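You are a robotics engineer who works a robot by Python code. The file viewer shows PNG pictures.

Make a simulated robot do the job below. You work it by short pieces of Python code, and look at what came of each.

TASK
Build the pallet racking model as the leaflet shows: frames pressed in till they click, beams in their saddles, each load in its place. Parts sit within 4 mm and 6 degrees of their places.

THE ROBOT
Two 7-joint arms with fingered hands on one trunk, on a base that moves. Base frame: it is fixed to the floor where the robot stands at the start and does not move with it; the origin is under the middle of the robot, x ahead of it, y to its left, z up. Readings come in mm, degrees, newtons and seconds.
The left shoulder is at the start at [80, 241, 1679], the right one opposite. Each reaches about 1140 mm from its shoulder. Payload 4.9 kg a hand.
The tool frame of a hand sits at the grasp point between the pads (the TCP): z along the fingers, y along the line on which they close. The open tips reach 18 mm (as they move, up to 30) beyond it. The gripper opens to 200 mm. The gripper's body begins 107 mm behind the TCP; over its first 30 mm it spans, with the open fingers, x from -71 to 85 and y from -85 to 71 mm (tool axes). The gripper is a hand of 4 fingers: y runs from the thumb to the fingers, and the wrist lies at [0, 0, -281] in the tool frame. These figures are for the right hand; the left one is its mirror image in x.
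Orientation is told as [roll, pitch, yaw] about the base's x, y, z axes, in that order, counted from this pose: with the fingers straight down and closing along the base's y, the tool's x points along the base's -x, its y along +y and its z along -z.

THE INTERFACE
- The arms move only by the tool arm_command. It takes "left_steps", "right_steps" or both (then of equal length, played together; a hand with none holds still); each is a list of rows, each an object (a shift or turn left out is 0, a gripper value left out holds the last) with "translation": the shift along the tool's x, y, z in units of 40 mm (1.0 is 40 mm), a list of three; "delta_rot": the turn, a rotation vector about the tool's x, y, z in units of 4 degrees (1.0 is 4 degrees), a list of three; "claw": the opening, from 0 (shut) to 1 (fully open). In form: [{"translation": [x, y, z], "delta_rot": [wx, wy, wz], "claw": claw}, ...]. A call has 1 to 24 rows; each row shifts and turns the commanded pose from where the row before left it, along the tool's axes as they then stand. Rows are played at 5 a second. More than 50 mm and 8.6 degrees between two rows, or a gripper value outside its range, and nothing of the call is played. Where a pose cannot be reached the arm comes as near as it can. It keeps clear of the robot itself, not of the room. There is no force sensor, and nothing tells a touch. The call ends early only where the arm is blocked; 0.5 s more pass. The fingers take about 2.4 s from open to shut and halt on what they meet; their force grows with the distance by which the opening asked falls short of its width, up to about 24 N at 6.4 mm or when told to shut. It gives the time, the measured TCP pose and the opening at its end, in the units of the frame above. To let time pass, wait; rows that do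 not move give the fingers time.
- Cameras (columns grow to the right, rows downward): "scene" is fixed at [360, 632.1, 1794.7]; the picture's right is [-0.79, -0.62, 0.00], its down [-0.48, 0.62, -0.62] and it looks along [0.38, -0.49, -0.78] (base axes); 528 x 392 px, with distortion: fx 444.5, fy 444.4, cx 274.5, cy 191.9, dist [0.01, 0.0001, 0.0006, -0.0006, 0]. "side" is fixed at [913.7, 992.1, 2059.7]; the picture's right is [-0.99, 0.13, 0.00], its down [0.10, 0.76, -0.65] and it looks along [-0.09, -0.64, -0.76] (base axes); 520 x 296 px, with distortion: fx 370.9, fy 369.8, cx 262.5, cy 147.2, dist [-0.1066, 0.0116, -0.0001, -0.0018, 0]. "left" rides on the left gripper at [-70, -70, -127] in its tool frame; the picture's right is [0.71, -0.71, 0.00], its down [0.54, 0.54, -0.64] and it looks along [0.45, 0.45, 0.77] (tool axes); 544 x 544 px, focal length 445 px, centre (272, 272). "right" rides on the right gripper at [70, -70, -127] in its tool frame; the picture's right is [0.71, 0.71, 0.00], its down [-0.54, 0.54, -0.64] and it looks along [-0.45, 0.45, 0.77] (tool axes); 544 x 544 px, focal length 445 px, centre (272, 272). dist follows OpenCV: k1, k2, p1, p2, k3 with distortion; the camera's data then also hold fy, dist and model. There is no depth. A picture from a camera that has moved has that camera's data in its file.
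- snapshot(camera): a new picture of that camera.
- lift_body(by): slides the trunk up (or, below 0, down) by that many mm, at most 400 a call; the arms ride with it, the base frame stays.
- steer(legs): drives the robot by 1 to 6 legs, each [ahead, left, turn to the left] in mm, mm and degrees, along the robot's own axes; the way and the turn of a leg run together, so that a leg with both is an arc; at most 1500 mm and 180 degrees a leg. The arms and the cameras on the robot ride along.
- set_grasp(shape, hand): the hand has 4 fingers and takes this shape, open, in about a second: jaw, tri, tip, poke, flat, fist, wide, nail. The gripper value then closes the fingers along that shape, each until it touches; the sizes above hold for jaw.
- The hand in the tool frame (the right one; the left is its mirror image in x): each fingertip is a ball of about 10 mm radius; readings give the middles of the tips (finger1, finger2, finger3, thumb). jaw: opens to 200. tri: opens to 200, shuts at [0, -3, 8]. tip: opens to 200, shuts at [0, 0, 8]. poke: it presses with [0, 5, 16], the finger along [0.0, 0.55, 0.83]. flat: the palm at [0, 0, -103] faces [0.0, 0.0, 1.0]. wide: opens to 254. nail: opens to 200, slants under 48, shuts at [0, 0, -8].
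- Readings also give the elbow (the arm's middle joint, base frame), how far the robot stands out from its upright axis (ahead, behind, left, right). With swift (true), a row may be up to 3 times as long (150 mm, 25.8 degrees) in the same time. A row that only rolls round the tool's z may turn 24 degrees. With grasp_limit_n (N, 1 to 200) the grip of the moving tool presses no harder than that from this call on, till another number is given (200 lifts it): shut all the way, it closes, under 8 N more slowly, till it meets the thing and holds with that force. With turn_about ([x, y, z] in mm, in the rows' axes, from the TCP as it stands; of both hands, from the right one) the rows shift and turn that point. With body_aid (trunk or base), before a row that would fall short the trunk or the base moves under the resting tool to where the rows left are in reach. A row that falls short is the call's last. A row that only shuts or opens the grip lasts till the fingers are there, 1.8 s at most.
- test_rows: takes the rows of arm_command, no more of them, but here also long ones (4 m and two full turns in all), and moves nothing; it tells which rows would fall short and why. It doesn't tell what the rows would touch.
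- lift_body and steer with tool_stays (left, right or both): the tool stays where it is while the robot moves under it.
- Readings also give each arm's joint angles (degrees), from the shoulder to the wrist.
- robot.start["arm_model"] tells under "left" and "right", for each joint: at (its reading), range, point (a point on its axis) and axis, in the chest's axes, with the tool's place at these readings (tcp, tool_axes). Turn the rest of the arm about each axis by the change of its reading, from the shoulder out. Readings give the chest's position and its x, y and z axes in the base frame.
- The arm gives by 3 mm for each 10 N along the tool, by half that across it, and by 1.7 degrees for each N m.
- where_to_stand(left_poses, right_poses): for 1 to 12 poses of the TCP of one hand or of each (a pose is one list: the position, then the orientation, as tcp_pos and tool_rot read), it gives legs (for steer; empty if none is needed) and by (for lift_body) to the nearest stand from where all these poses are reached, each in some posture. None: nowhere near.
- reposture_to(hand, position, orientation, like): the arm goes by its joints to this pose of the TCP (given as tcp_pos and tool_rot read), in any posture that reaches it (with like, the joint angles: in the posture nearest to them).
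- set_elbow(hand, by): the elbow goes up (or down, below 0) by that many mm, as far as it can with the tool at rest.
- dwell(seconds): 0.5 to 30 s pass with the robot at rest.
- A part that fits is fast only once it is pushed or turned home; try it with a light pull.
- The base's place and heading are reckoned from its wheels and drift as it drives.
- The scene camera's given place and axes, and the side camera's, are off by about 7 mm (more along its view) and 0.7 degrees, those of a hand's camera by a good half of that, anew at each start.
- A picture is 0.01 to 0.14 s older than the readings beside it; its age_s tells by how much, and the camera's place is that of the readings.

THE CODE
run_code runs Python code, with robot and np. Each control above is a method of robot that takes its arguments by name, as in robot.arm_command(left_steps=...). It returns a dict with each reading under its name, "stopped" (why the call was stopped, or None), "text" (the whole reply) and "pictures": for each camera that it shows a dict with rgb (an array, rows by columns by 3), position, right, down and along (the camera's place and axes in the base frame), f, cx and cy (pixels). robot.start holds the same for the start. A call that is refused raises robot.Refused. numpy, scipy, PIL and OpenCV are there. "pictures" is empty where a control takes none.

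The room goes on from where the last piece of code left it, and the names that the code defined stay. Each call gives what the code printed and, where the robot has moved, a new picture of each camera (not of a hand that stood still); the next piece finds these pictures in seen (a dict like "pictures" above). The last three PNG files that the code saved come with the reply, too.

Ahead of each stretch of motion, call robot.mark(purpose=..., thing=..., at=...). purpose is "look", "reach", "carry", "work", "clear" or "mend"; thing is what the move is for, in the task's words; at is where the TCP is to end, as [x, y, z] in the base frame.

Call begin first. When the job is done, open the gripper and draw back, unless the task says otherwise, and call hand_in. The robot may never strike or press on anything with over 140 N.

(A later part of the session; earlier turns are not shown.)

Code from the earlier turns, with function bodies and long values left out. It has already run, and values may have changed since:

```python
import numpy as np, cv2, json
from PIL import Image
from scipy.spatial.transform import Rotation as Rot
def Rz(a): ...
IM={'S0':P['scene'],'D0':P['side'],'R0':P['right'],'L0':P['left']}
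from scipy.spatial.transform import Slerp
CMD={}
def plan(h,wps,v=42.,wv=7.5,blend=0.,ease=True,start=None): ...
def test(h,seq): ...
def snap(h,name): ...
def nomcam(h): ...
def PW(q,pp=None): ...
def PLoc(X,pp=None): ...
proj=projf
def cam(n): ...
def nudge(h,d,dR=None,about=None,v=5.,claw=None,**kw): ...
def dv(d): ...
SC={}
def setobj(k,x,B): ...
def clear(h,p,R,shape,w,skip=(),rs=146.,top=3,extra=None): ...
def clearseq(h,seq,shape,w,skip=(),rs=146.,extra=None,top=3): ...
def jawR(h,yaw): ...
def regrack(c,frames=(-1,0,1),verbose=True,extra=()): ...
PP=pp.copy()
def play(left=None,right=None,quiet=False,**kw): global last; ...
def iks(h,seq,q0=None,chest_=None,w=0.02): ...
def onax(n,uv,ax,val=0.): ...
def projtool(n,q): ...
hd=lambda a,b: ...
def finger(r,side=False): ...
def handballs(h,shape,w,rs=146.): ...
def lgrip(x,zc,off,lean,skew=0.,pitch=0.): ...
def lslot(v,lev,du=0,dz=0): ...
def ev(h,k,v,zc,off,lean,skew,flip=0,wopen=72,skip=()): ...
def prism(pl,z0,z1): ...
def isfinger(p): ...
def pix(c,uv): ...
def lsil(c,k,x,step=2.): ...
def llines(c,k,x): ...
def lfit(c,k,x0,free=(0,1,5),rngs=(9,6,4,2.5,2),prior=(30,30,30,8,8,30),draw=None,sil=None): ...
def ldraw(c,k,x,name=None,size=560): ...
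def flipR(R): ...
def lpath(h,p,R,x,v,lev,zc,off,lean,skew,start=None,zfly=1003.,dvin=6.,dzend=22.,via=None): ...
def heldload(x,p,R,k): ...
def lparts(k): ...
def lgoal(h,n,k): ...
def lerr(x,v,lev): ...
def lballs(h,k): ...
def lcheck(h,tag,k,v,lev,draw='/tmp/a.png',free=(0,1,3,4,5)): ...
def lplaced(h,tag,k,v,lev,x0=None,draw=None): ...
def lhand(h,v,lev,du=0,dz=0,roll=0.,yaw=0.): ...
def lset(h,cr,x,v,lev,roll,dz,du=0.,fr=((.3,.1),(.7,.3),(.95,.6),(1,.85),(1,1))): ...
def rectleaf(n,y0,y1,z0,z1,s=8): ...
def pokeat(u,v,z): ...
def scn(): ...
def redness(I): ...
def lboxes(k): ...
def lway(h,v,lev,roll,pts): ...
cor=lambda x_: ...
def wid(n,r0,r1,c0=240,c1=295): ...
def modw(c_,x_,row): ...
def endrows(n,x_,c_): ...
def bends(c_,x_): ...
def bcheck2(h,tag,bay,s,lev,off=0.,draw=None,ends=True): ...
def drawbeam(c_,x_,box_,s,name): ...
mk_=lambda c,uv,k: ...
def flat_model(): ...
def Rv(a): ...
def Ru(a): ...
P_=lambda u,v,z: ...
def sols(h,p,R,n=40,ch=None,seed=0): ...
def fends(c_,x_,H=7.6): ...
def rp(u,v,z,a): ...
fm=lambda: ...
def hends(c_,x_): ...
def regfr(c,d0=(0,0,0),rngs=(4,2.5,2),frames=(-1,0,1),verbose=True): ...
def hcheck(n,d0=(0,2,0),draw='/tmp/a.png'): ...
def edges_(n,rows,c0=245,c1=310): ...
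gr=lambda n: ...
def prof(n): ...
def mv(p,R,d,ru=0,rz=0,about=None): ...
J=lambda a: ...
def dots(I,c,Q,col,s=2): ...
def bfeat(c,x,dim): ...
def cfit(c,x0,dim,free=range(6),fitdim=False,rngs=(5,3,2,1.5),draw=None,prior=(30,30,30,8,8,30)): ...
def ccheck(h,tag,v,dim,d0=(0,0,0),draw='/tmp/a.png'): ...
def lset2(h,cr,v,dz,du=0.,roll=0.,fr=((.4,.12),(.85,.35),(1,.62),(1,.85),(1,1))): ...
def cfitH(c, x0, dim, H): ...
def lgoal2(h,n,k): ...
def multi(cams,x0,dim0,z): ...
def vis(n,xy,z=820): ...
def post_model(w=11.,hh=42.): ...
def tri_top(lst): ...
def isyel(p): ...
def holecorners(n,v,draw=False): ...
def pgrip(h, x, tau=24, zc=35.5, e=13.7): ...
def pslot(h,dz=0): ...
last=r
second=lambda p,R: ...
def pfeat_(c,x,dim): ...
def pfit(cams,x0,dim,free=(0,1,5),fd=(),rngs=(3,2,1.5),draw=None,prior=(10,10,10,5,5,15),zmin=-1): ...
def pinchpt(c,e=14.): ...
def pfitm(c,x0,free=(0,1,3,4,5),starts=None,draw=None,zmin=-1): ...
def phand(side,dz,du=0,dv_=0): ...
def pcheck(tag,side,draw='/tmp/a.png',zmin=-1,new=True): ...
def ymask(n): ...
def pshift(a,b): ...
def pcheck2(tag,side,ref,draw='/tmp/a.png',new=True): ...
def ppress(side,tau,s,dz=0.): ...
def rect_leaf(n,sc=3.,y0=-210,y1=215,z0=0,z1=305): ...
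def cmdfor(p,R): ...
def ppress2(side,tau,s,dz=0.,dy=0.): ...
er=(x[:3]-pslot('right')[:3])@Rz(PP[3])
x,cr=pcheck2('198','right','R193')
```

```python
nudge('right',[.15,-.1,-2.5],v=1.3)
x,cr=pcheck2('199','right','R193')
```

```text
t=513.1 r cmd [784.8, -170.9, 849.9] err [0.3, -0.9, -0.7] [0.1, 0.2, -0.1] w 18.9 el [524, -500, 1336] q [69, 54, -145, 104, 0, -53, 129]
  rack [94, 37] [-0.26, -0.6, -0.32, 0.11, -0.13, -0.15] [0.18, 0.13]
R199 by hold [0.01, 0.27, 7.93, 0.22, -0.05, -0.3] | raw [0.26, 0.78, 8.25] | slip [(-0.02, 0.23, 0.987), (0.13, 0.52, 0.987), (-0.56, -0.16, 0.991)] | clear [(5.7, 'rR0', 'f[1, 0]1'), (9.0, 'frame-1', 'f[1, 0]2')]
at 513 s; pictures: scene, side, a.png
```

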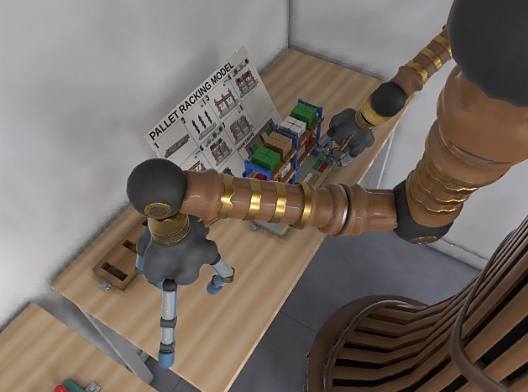

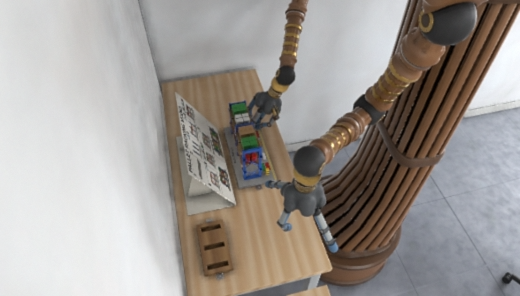

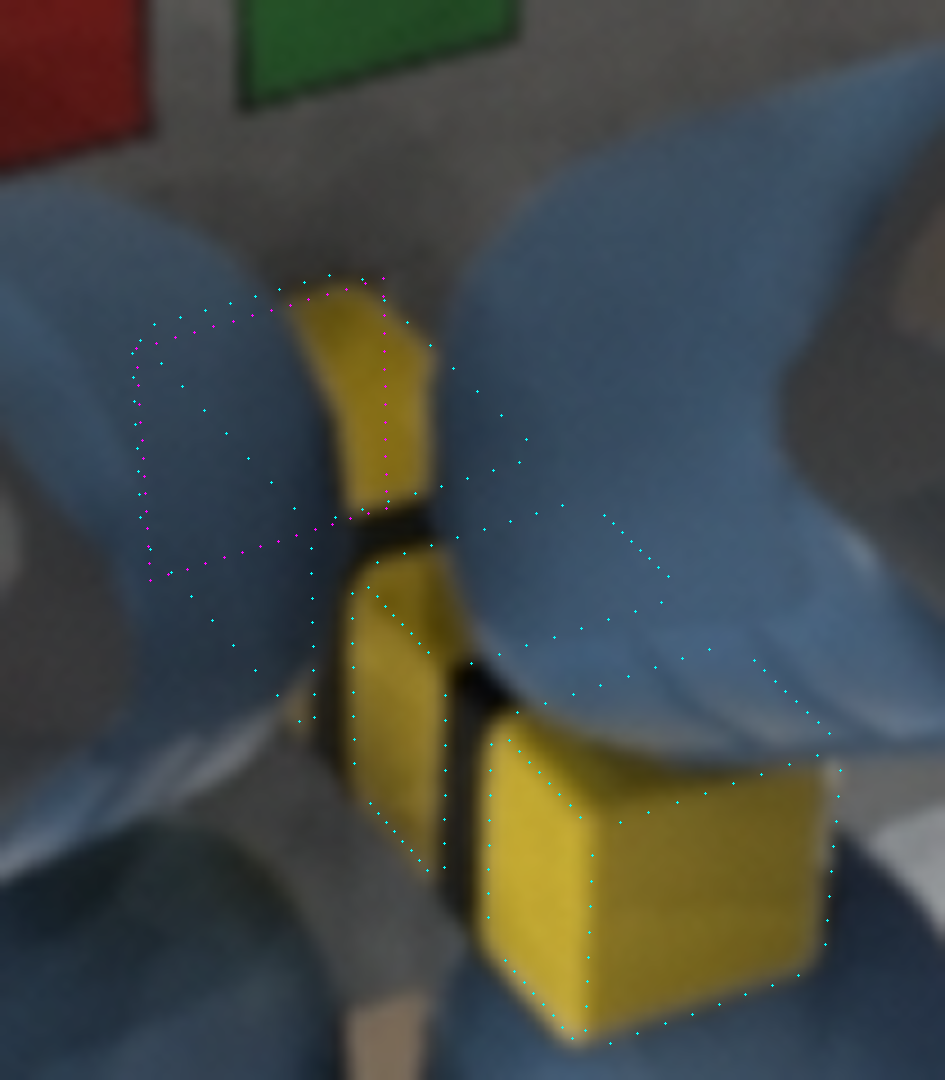

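```python
nudge('right',[0,-.3,-8.3],v=2.5)
print(last['right_fingertips'])
x,cr=pcheck2('200','right','R193')
```

```text
t=514.4 r cmd [784.8, -171.2, 841.6] err [0.4, -2.0, -0.2] [0.1, 0.2, -0.1] w 18.9 el [522, -497, 1333] q [69, 53, -145, 103, 0, -52, 129]
[[17.8, -2.2, 7.0], [-1.6, 18.9, 7.9], [-15.8, -0.6, 6.5], [-0.4, -16.0, 7.2]]
  rack [73, 31] [-0.71, -0.29, -0.17, 0.14, -0.11, -0.24] [0.18, 0.13]
R200 by hold [-0.47, -0.52, -0.26, 0.28, -0.01, -0.35] | raw [0.37, -0.34, -0.01] | slip [(np.int64(2), np.int64(5), None), (0.07, 0.08, 0.99), (-0.69, -0.21, 0.991)] | clear [(3.6, 'plate', 'f[-1, 0]2'), (6.1, 'rR0', 'f[1, 0]1')]
at 514 s; pictures: scene, right, side, a.png
```

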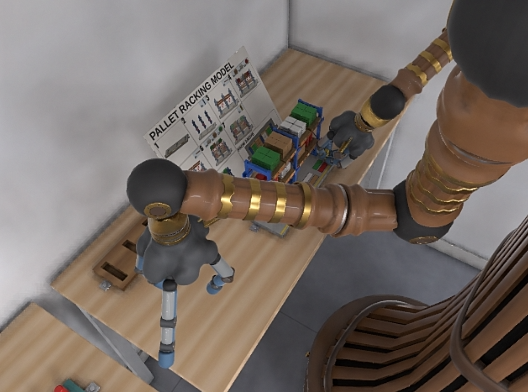

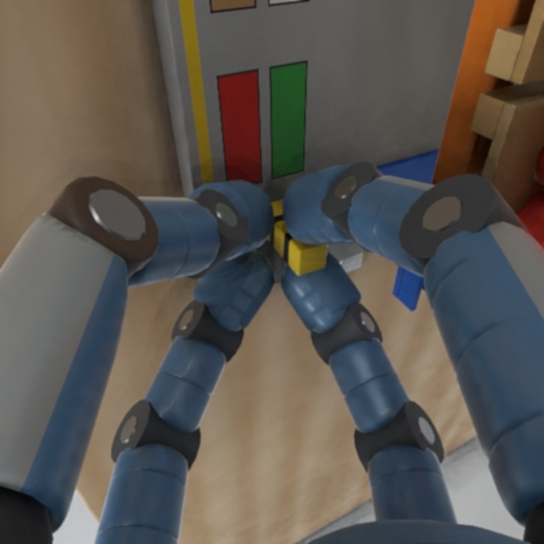

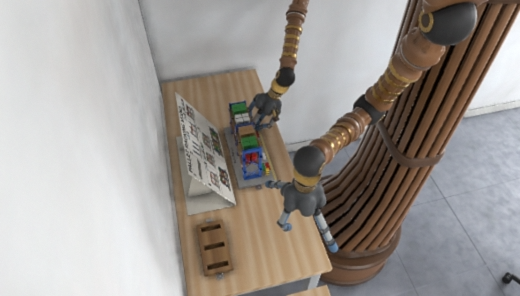

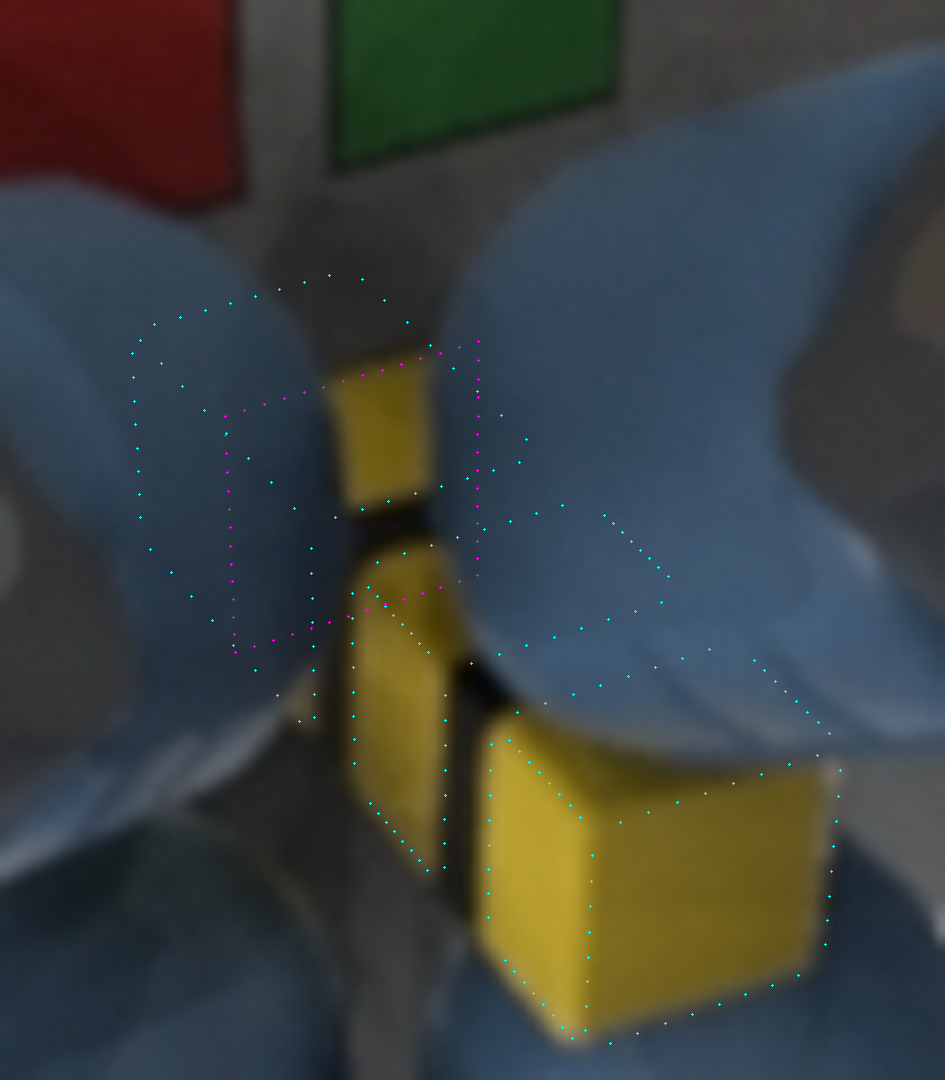

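```python
setobj('postR',pslot('right',-.3),SC['postR'][1])
p0,R0=CMD['right'];errv=cr['tp']-p0;errR=cr['tR']@R0.T;print(errv.round(2),np.degrees(Rot.from_matrix(errR).as_rotvec()).round(2))
def relseq(tau,s,dy):
    pa,Ra=cmdfor(*ppress2('right',tau,s,5,dy))
    seq1=[(p0+dv([-.3,0,0]),R0,.125),(p0+dv([-2.,0,.5]),R0,.14),(p0+dv([-4,0,1.5]),R0,None)]
    seq2=plan('right',[(pa+dv([-11,0,0]),Ra)],v=12,wv=4,start=(seq1[-1][0],R0))
    seq3=[(pa+dv([-9,0,0]),Ra,0.),(pa+dv([-6,0,0]),Ra,None),(pa+dv([-3,0,0]),Ra,None),(pa,Ra,None)]
    return seq1+seq2+seq3,[25,28,28]+[28]*len(seq2)+[24,12,4,0],pa,Ra
for tau,s,dy in[(32,-4.5,0),(33,-4.5,3),(34,-4,0),(34,-4,3),(35,-4,3)]:
    seq,ws,pa,Ra=relseq(tau,s,dy)
    print(tau,s,dy,test('right',seq+[(pa+dv([0,0,-9]),Ra,None)]).split('\n')[0][:140])
    print('  ',[clear('right',p+errv,errR@R,'jaw',w,top=1,skip=('postR',))[0][0] for (p,R,c_),w in zip(seq,ws)])
    print('  ',[[d for d in clear('right',p+errv,errR@R,'jaw',w,top=20) if d[1]=='postR'][0][0] for (p,R,c_),w in zip(seq,ws)])
```

```text
[-0.86 -2.45 -0.86] [ 0.28  0.02 -0.35]
32 -4.5 0 every row is in reach
   [2.4, 2.4, 3.4, 5.9, 5.7, 6.8, 5.9, 6.6, 5.9, 4.1]
   [-1.1, -0.1, -0.1, 2.9, 10.7, 13.6, 10.9, 6.3, 4.8, 5.0]
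33 -4.5 3 every row is in reach
   [2.4, 2.4, 3.4, 6.6, 7.2, 7.9, 7.0, 7.6, 7.1, 5.3]
   [-1.1, -0.1, -0.1, 3.2, 11.0, 13.1, 10.4, 6.1, 4.8, 5.0]
34 -4 0 every row is in reach
   [2.4, 2.4, 3.4, 6.1, 6.3, 7.3, 6.4, 6.9, 6.3, 4.5]
   [-1.1, -0.1, -0.1, 3.0, 11.1, 12.9, 10.3, 5.9, 4.7, 5.0]
34 -4 3 every row is in reach
   [2.4, 2.4, 3.4, 6.7, 7.3, 7.7, 6.8, 7.4, 6.8, 5.1]
   [-1.1, -0.1, -0.1, 3.2, 11.2, 12.6, 10.0, 5.8, 4.7, 5.0]
35 -4 3 every row is in reach
   [2.4, 2.4, 3.4, 6.9, 7.7, 7.9, 7.0, 7.7, 7.1, 5.3]
   [-1.1, -0.1, -0.1, 3.3, 11.4, 12.4, 9.9, 5.7, 4.6, 5.0]
at 514 s; pictures: scene, side
```

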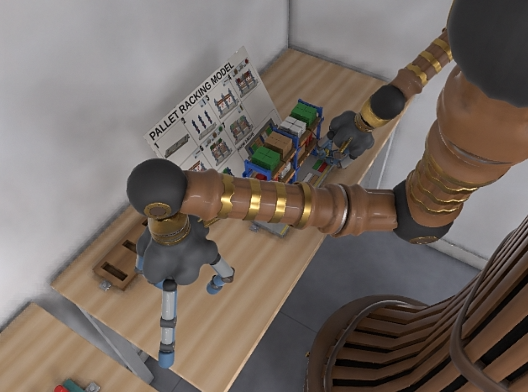

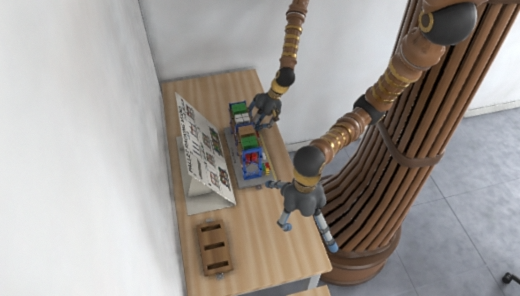

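```python
errv=np.array([-.8,-1.9,-.6])
TP,SP,DY=32,-4.5,3
seq,ws,pa,Ra=relseq(TP,SP,DY)
robot.mark(purpose='work',thing='right post: let go and bring the fingertips over it to press it home',at=[float(a) for a in pa])
play(right=seq,grasp_limit_n=200)
print(last['right_fingertips'])
snap('right','R201');cr=regrack(cam('R201'));print('true tp',PLoc(cr['tp']).round(2),'aim',PLoc(ppress2('right',TP,SP,5,DY)[0]).round(2))
print('tips',[PLoc(cr['tp']+cr['tR']@np.array(t)).round(1).tolist() for t in last['right_fingertips']])
s=pslot('right')
x,info=pfitm(cr,pslot('right',-.3),free=(0,1,5),starts=[(0,0,0),(.5,0,0),(-.5,0,0)],draw='/tmp/b.png',zmin=10)
print(np.r_[(x[:3]-s[:3])@Rz(PP[3]),x[3],x[4],x[5]-PP[3]].round(2),info)
print(clear('right',cr['tp'],cr['tR'],'jaw',3,top=4))
```

```text
t=517.3 r cmd [794.6, -169.8, 871.7] err [-0.2, -0.6, -0.9] [-0.2, -0.1, 0.1] w 0.0 el [492, -506, 1330] q [75, 53, -145, 106, -5, -50, 122]
[[12.6, 1.2, 10.0], [0.2, 12.1, 10.2], [-12.5, 0.9, 10.3], [-0.4, -8.7, 9.4]]
  rack [100, 12] [-0.45, -1.15, -0.9, 0.11, -0.07, -0.14] [0.22, 0.14]
true tp [ -64.37 -131.95   55.82] aim [ -65.14 -132.14   57.13]
tips [[-51.3, -123.1, 52.5], [-51.1, -139.6, 51.8], [-65.3, -141.6, 42.8], [-65.2, -126.2, 44.4]]
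[-0.19  0.63 -0.3   0.    0.   -3.23] n=[34] inl=36 med=0.21
[(3.2, 'postR', 'f[0, -1]2'), (3.3, 'frame-1', 'f[0, 1]2'), (3.4, 'rR0', 'f[1, 0]2'), (7.8, 'beamRF0', 'f[1, 0]2')]
at 518 s; pictures: scene, right, side, b.png
```

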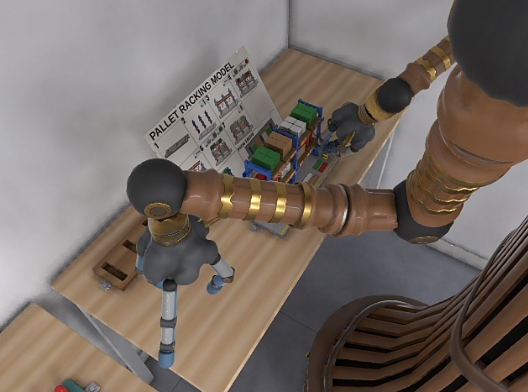

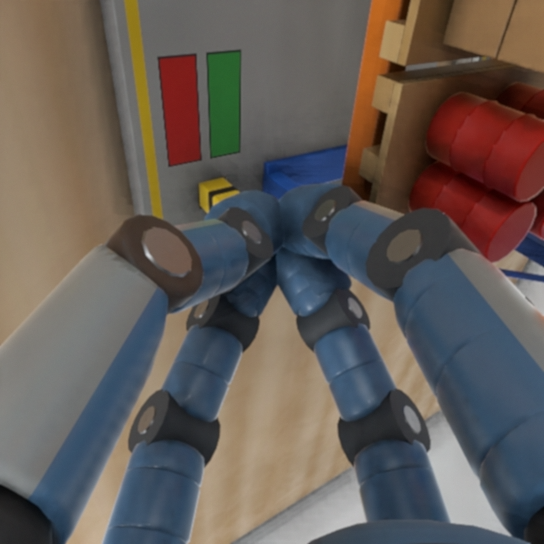

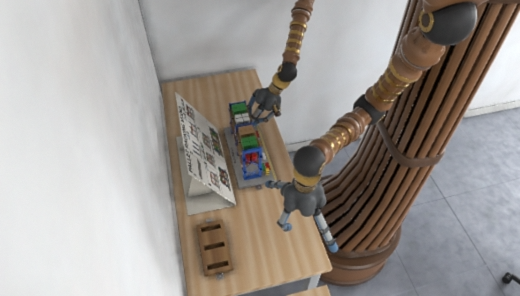

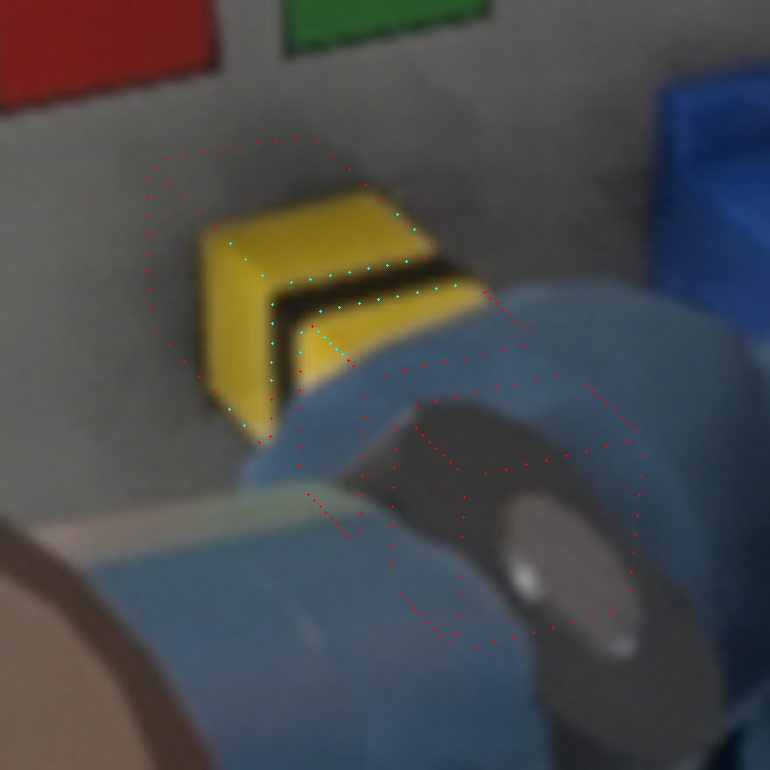

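```python
p1,R1=CMD['right']
seq=[(p1+dv([-.6,.8,-d]),R1,None) for d in(1.5,3.5,5.5,7)]
t=test('right',seq);assert 'every row' in t
robot.mark(purpose='work',thing='right post: press it home in its hole',at=[float(a) for a in seq[-1][0]])
play(right=seq)
print(last['right_fingertips'])
snap('right','R202');cr=regrack(cam('R202'));print('true tp',PLoc(cr['tp']).round(2))
print('tips',[PLoc(cr['tp']+cr['tR']@np.array(t)).round(1).tolist() for t in last['right_fingertips']])
x,info=pfitm(cr,pslot('right',-.3),free=(0,1,5),starts=[(0,0,0),(.5,0,0),(-.5,0,0)],draw='/tmp/b.png',zmin=10)
print(np.r_[(x[:3]-s[:3])@Rz(PP[3]),x[3],x[4],x[5]-PP[3]].round(2),info)
```

```text
t=518.7 r cmd [794.0, -169.1, 864.7] err [0.3, 0.6, 3.7] [-0.1, -0.2, 0.1] w 0.0 el [488, -507, 1331] q [75, 52, -146, 106, -6, -50, 122]
[[9.5, 1.6, 8.7], [0.2, 10.2, 8.7], [-10.1, 2.3, 9.4], [0.6, -7.5, 7.9]]
  rack [100, 8] [0.4, -1.29, -1.31, 0.11, -0.07, -0.1] [0.17, 0.1]
true tp [ -65.15 -131.33   52.83]
tips [[-54.2, -125.1, 49.6], [-53.9, -137.8, 49.4], [-64.3, -140.1, 42.0], [-65.4, -125.7, 43.5]]
[ 0.13  0.73 -0.3   0.    0.   -2.58] n=[35] inl=37 med=0.25
at 519 s; pictures: scene, side, b.png
```

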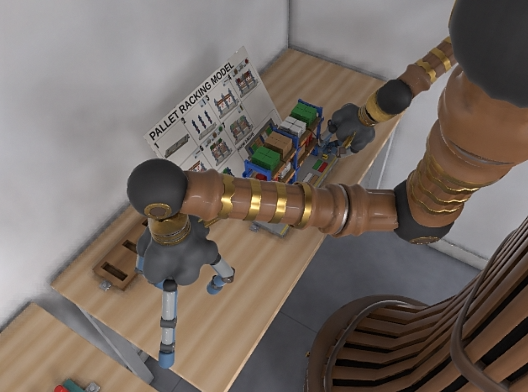

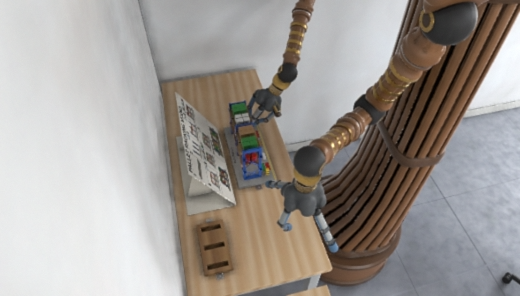

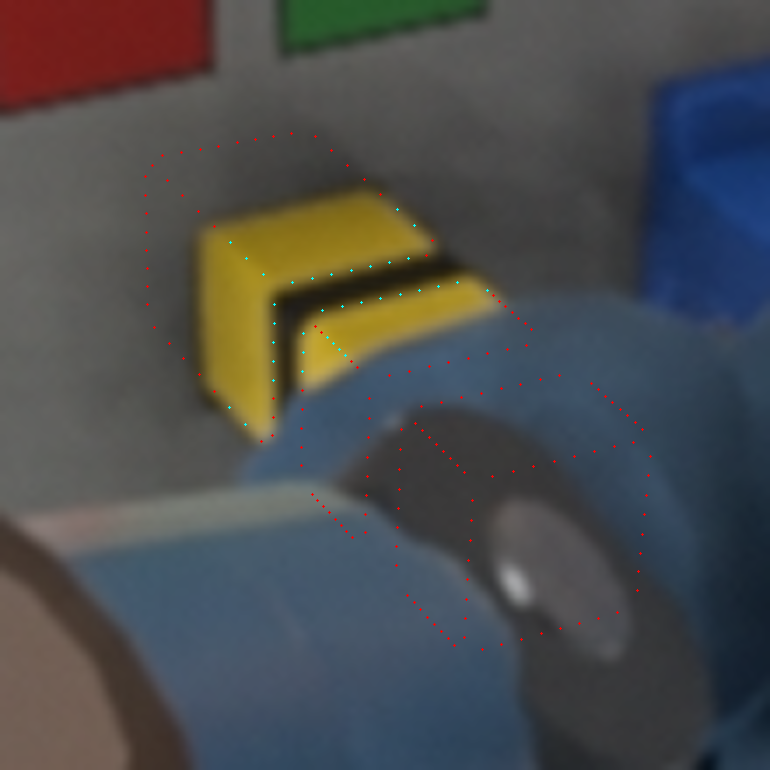

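```python
p1,R1=CMD['right']
pn,Rn=nomcam('right')
def vcam(p,R):
    c=dict(cam('R202'));c['position']=p+R@pn;c['right'],c['down'],c['along']=(R@Rn.T).T;return c
def visible(p,R,W,w=200):
    c=vcam(p,R);Hb,nm=handballs('right','jaw',w);k=[i for i,n in enumerate(nm) if n!='cam' and n!='wrist'];C=p+Hb[k,:3]@R.T;r=Hb[k,3]
    d=W-c['position'];L=np.linalg.norm(d,axis=1);d=d/L[:,None];q=C-c['position'];t=d@q.T;dist=np.sqrt(np.maximum((q**2).sum(1)[None]-t**2,0))
    occ=((dist<r[None]+2)&(t>0)&(t<L[:,None])).any(1);uv=proj(c,W)
    return ~occ&(uv.min(1)>5)&(uv.max(1)<538)
pts=PW(np.array([[-40,v,z] for v in np.linspace(-130,130,21) for z in(60,75,95,150,170,185)]+[[-62,v,z] for v in(-132,132) for z in(0,10,20,30) for _ in range(3)]))
res=[]
for u in(-170,-200,-230):
  for v in(-120,-80,-40,0):
    for z in(130,170,210):
      for tau in(10,20,30):
        for yaw in(0,15,30):
          R=Rz(PP[3]+yaw)@Rot.from_euler('y',-tau,degrees=True).as_matrix()@jawR('right',0);p=P_(u,v,z)
          res.append((round(visible(p,R,pts).mean(),2),u,v,z,tau,yaw))
res.sort(reverse=True);print(res[:25])
```

```text
[(np.float64(1.0), -170, 0, 210, 30, 0), (np.float64(1.0), -170, 0, 210, 20, 0), (np.float64(1.0), -170, -40, 210, 30, 15), (np.float64(1.0), -170, -40, 210, 30, 0), (np.float64(1.0), -170, -40, 210, 20, 0), (np.float64(1.0), -170, -80, 210, 30, 15), (np.float64(1.0), -170, -120, 210, 30, 30), (np.float64(1.0), -170, -120, 210, 30, 15), (np.float64(1.0), -200, 0, 210, 30, 15), (np.float64(1.0), -200, 0, 210, 30, 0), (np.float64(1.0), -200, 0, 210, 20, 0), (np.float64(1.0), -200, -40, 210, 30, 15), (np.float64(1.0), -200, -40, 210, 30, 0), (np.float64(1.0), -200, -40, 210, 20, 0), (np.float64(1.0), -200, -80, 210, 30, 30), (np.float64(1.0), -200, -80, 210, 30, 15), (np.float64(1.0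), -200, -80, 210, 20, 30), (np.float64(1.0), -200, -120, 210, 30, 30), (np.float64(1.0), -200, -120, 210, 30, 15), (np.float64(1.0), -230, 0, 210, 30, 15), (np.float64(1.0), -230, 0, 210, 30, 0), (np.float64(1.0), -230, -40, 210, 30, 15), (np.float64(1.0), -230, -40, 210, 30, 0), (np.float64(1.0), -230, -80, 210, 30, 30), (np.float64(1.0), -230, -80, 210, 30, 15)]
at 519 s; pictures: none, as the robot has not moved
```

```python
def endpose(u,v,z,tau,yaw): return P_(u,v,z),Rz(PP[3]+yaw)@Rot.from_euler('y',-tau,degrees=True).as_matrix()@jawR('right',0)
def wseq(pe,Re):
    sA=[(p1+dv([0,0,5]),R1,None),(p1+dv([-3,0,11]),R1,None),(p1+dv([-12,0,15]),R1,None)]
    sl=Slerp([0,1],Rot.from_matrix([R1,Re]))
    w1=(P_(-112,-128,88),sl(.2).as_matrix(),.3)
    sB=plan('right',[w1],v=16,wv=7.5,ease=False,start=(sA[-1][0],R1))
    pmid=(w1[0]+pe)/2+dv([-12,0,0])
    sC=plan('right',[(pmid,sl(.6).as_matrix(),.6),(pe,Re,1.)],v=30,wv=7.5,blend=1.,start=w1[:2])
    return sA,sB,sC
def wid(seq,w=0):
    out=[]
    for p,R,c_ in seq:
        if c_ is not None: w=c_*200
        out.append(w)
    return out
for cand in[(-170,-40,210,20,0),(-170,-40,210,30,0),(-170,0,210,20,0),(-180,-30,200,22,0),(-170,-80,210,30,15)]:
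    pe,Re=endpose(*cand);sA,sB,sC=wseq(pe,Re);seq=sA+sB+sC
    o=iks('right',seq);els=np.array([a[2] for a in o])
    print(cand,len(seq),round(visible(pe,Re,pts).mean(),2),test('right',seq).split('\n')[0][:160]);print('   q',o[-1][0].round(),'el',els[-1].round(),'min y',els[:,1].min().round(),'wrist',(pe-281*Re[:,2]).round())
    print('   ',clearseq('right',seq[2:],'jaw',wid(seq)[2:],skip=('postR',),top=3),[min([d for d in clear('right',p,R,'jaw',w,top=30) if d[1]=='postR'])[0] for (p,R,_),w in zip(seq,wid(seq))][:9])
```

```text
(-170, -40, 210, 20, 0) 17 1.0 right hand would fall short: row 5, 6 (row 5: joint 3 at its end (1 is at the shoulder); short by 7.0 mm and 3.0 degrees; another posture of the arm reaches the
   q [  65.   58. -143.  135.   12.  -82.   40.] el [ 558. -510. 1368.] min y -527.0 wrist [ 584. -104. 1288.]
    [(5.4, 'frame-1', 'f[0, 1]2', 4), (7.8, 'rR0', 'f[1, 0]2', 1), (11.0, 'gR1', 'f[0, 1]1', 5)] [3.6, 9.6, 15.7, 37.9, 49.8, 57.5, 76.8, 87.4, 95.3]
(-170, -40, 210, 30, 0) 17 1.0 right hand would fall short: row 5, 6, 7, 8, 9, 10 (row 5: joint 3 at its end (1 is at the shoulder); short by 14.0 mm and 5.0 degrees; another posture of the a
   q [  62.   58. -145.  135.    2.  -83.   45.] el [ 569. -501. 1365.] min y -521.0 wrist [ 539. -109. 1267.]
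    [(6.9, 'frame-1', 'f[0, 1]2', 4), (7.7, 'rR0', 'f[1, 0]2', 1), (13.8, 'gR1', 'f[0, 1]2', 5)] [3.6, 9.6, 15.7, 38.0, 49.9, 59.0, 79.7, 88.3, 96.8]
(-170, 0, 210, 20, 0) 17 1.0 right hand would fall short: row 5, 6 (row 5: joint 3 at its end (1 is at the shoulder); short by 7.0 mm and 3.0 degrees; another posture of the arm reaches the
   q [  56.   57. -140.  134.   13.  -85.   46.] el [ 602. -472. 1359.] min y -518.0 wrist [ 579.  -64. 1288.]
    [(4.5, 'frame-1', 'f[0, 1]1', 4), (7.8, 'rR0', 'f[1, 0]2', 1), (8.4, 'gR1', 'f[0, 1]1', 5)] [3.6, 9.6, 15.7, 37.9, 49.8, 57.5, 76.6, 84.8, 92.2]
(-180, -30, 200, 22, 0) 17 1.0 right hand would fall short: row 5, 6, 8, 10 (row 5: joint 3 at its end (1 is at the shoulder); short by 8.0 mm and 3.0 degrees; another posture of the arm reac
   q [  62.   58. -145.  134.    8.  -82.   44.] el [ 568. -499. 1363.] min y -522.0 wrist [ 563.  -96. 1275.]
    [(6.0, 'frame-1', 'f[0, 1]2', 4), (7.8, 'rR0', 'f[1, 0]2', 1), (11.9, 'gR1', 'f[0, 1]1', 5)] [3.6, 9.6, 15.7, 37.9, 49.8, 57.8, 76.8, 87.1, 94.7]
(-170, -80, 210, 30, 15) 18 1.0 right hand would fall short: row 5, 6, 7, 8, 9, 10, 11 (row 5: joint 3 at its end (1 is at the shoulder); short by 15.0 mm and 7.0 degrees; another posture of t
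   q [  88.   58. -145.  135.   10.  -65.    7.] el [ 419. -553. 1366.] min y -553.0 wrist [ 553. -184. 1267.]
    [(5.6, 'frame-1', 'f[0, 1]2', 4), (8.0, 'rR0', 'f[1, 0]2', 1), (13.9, 'gR1', 'f[0, 1]2', 5)] [3.6, 9.6, 15.7, 37.6, 49.0, 59.4, 80.2, 86.6, 94.2]
at 519 s; pictures: scene, side
```

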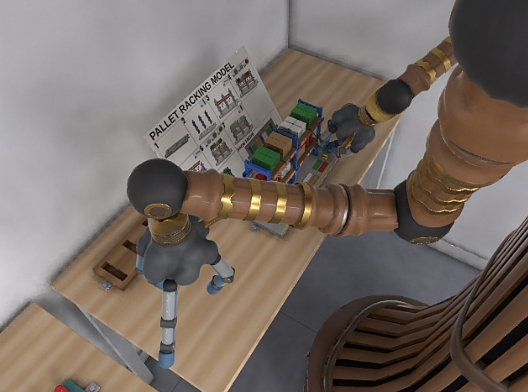

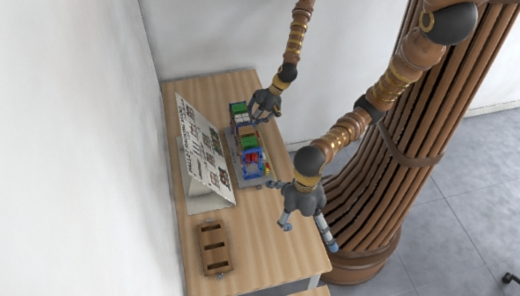

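```python
def hp_(u,v,z,tau,roll,yaw=0): return P_(u,v,z),Rz(PP[3]+yaw)@Rot.from_euler('y',-tau,degrees=True).as_matrix()@jawR('right',roll)
def wseq2(a,b,e):
    sA=[(p1+dv([0,0,5]),R1,None),(p1+dv([-3,0,11]),R1,None)]
    sB=plan('right',[hp_(*a)+(None,),hp_(*b)+(.3,)],v=16,wv=6,ease=False,blend=.5,start=(sA[-1][0],R1))
    w1=hp_(*b);pe,Re=hp_(*e);sl=Slerp([0,1],Rot.from_matrix([w1[1],Re]))
    sC=plan('right',[((w1[0]+pe)/2+dv([-14,0,0]),sl(.5).as_matrix(),.6),(pe,Re,1.)],v=30,wv=7.5,blend=1.,start=w1)
    return sA,sB,sC
for a,b,e in[((-88,-128,70,28,-90,1),(-118,-115,78,22,-78),(-180,0,210,20,0)),((-90,-128,68,27,-90,0),(-122,-118,72,20,-80),(-180,-10,205,18,0)),((-90,-126,68,28,-90,0),(-122,-108,72,22,-80),(-175,10,205,20,0))]:
    sA,sB,sC=wseq2(a,b,e);seq=sA+sB+sC
    o=iks('right',seq);els=np.array([k[2] for k in o]);pe,Re=hp_(*e)
    print(len(sA),len(sB),len(sC),round(visible(pe,Re,pts).mean(),2),test('right',seq).split('\n')[0][:160]);print('   q',o[-1][0].round(),'el',els[-1].round(),'min y',els[:,1].min().round(),'wrist',(pe-281*Re[:,2]).round())
    print('   ',[clear('right',p,R,'jaw',w,top=1,skip=('postR',))[0][0] for (p,R,_),w in zip(seq,wid(seq))],[min([d for d in clear('right',p,R,'jaw',w,top=30) if d[1]=='postR'])[0] for (p,R,_),w in zip(seq,wid(seq))][:9])
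    pp=PW(np.array([[-62.4+du,-132+dv_,z] for du in(-6,6) for dv_ in(-6,6) for z in(0,10,20,32)]));print('    post visible at mid',visible(*hp_(*b),pp,60).mean())
```

```text
2 4 12 1.0 every row is in reach
   q [  53.   59. -142.  134.   12.  -85.   51.] el [ 622. -468. 1372.] min y -513.0 wrist [ 569.  -65. 1288.]
    [4.4, 7.7, 20.0, 15.9, 23.8, 26.7, 9.5, 12.1, 16.7, 24.3, 34.9, 44.3, 23.4, 28.2, 43.7, 56.1, 70.1, 78.7] [3.6, 9.6, 18.9, 38.2, 39.6, 43.9, 58.0, 70.9, 85.7]
    post visible at mid 0.8125
2 4 12 0.99 every row is in reach
   q [  54.   60. -141.  134.   15.  -83.   49.] el [ 617. -477. 1377.] min y -516.0 wrist [ 579.  -74. 1286.]
    [4.4, 7.7, 20.4, 16.7, 28.6, 31.1, 17.6, 15.1, 19.0, 24.4, 33.3, 43.3, 24.3, 25.1, 37.1, 52.5, 65.8, 73.3] [3.6, 9.6, 18.2, 35.4, 35.3, 38.7, 50.4, 62.6, 76.7]
    post visible at mid 0.4375
2 4 12 1.0 every row is in reach
   q [  50.   59. -141.  133.   13.  -85.   53.] el [ 635. -455. 1371.] min y -506.0 wrist [ 573.  -54. 1283.]
    [4.4, 7.7, 21.2, 17.8, 26.8, 30.8, 15.6, 15.8, 19.3, 24.5, 33.5, 42.4, 17.8, 24.1, 38.8, 50.3, 65.3, 72.2] [3.6, 9.6, 18.7, 34.9, 35.3, 39.7, 51.3, 65.0, 81.5]
    post visible at mid 0.8125
at 519 s; pictures: scene, side
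```

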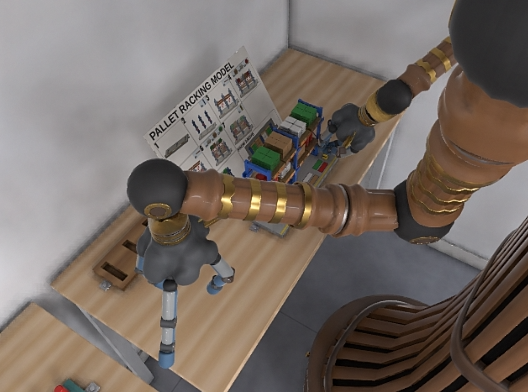

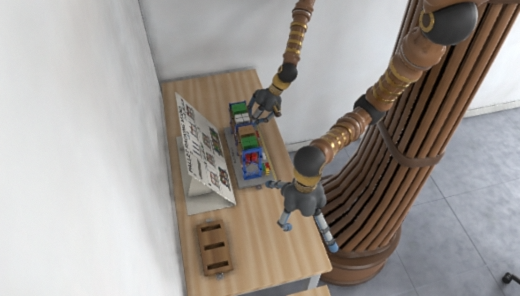

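```python
a,b,e=((-90,-126,68,28,-90,0),(-122,-108,72,22,-80),(-175,10,205,20,0))
sA,sB,sC=wseq2(a,b,e)
robot.mark(purpose='clear',thing='right post',at=[float(k) for k in hp_(*e)[0]])
play(right=sA+sB)
snap('right','R203');cr=regrack(cam('R203'));s=pslot('right')
for fr in((0,1,5),(0,1,3,4,5),(0,1,2,3,4,5)):
    x,info=pfitm(cr,pslot('right',-.3),free=fr,starts=[(a_,b_,0) for a_ in(-.6,0,.6) for b_ in(-.6,0,.6)],draw='/tmp/b.png',zmin=10.5)
    print(np.r_[(x[:3]-s[:3])@Rz(PP[3]),x[3],x[4],x[5]-PP[3]].round(2),info)
```

```text
t=520.5 r cmd [734.6, -154.3, 886.0] err [0.8, -1.3, -0.8] [-0.3, -0.2, 0.2] w 60.8 el [524, -513, 1351] q [69, 56, -147, 113, 6, -60, 117]
  rack [108, 150] [-0.9, -0.51, -0.53, 0.13, -0.12, -0.17] [0.18, 0.16]
[-0.07  0.21 -0.3   0.    0.   -3.2 ] n=[122] inl=122 med=0.25
[-0.04 -0.14 -0.3  -0.56 -0.07 -3.56] n=[122] inl=124 med=0.25
[-1.19  1.11  1.78 -0.95 -0.76 -3.6 ] n=[118] inl=122 med=0.24
at 521 s; pictures: scene, right, side, b.png
```

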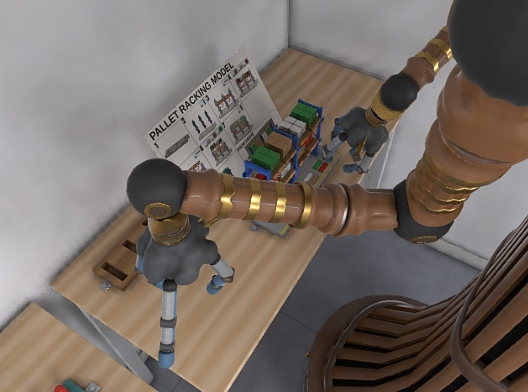

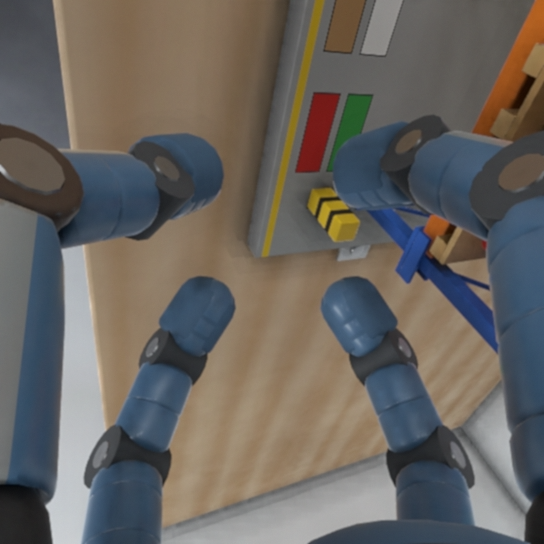

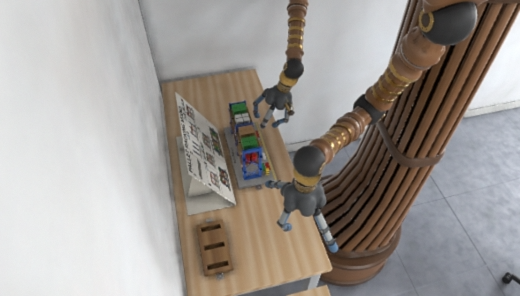

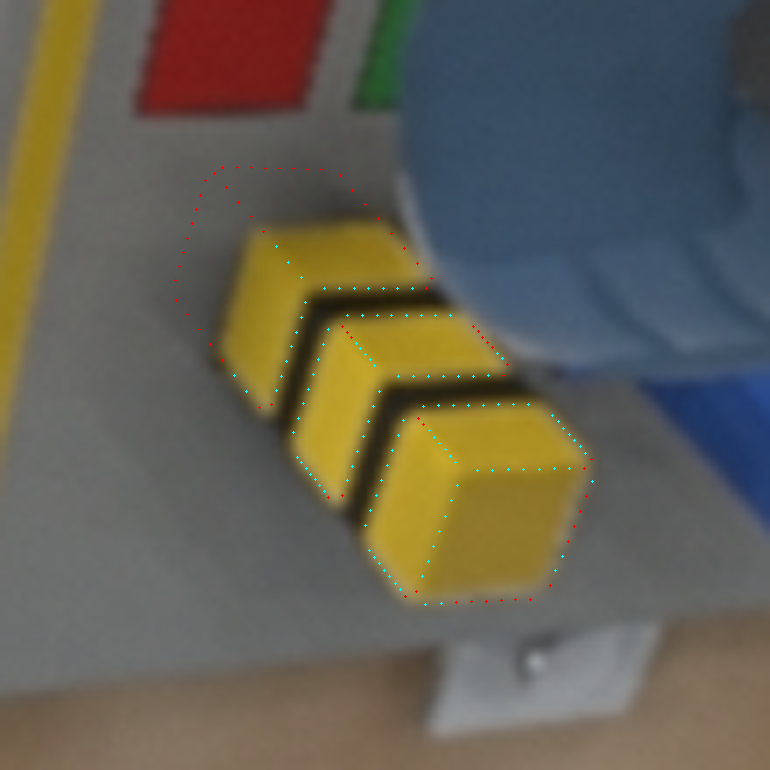

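```python
n=len(sC);cl=np.clip(np.interp(np.arange(n),[0,2,n-2],[.3,.4,1.]),0,1)
seq=[(p,R,float(k)) for (p,R,_),k in zip(sC,cl)]
print([clear('right',p,R,'jaw',k*200,top=1)[0][0] for p,R,k in seq])
t=test('right',seq);print(t.split('\n')[0]);assert 'every row' in t
play(right=seq)
snap('right','R204');snap('scene','S204');snap('side','D204')
Image.fromarray(cv2.resize(IM['R204']['rgb'][::-1,::-1],None,fx=2.2,fy=2.2,interpolation=cv2.INTER_CUBIC)).save('/tmp/a.png')
```

```text
[31.8, 32.5, 35.2, 34.1, 36.4, 40.5, 42.2, 41.3, 48.4, 55.0, 65.3, 72.2]
every row is in reach
 t=523.4 r cmd [668.2, -43.3, 1019.0] err [-0.8, 0.2, -0.8] [0.1, 0.0, 0.1] w 165.1 el [648, -454, 1376] q [48, 60, -141, 134, 13, -84, 55]
at 524 s; pictures: scene, right, side, a.png
```

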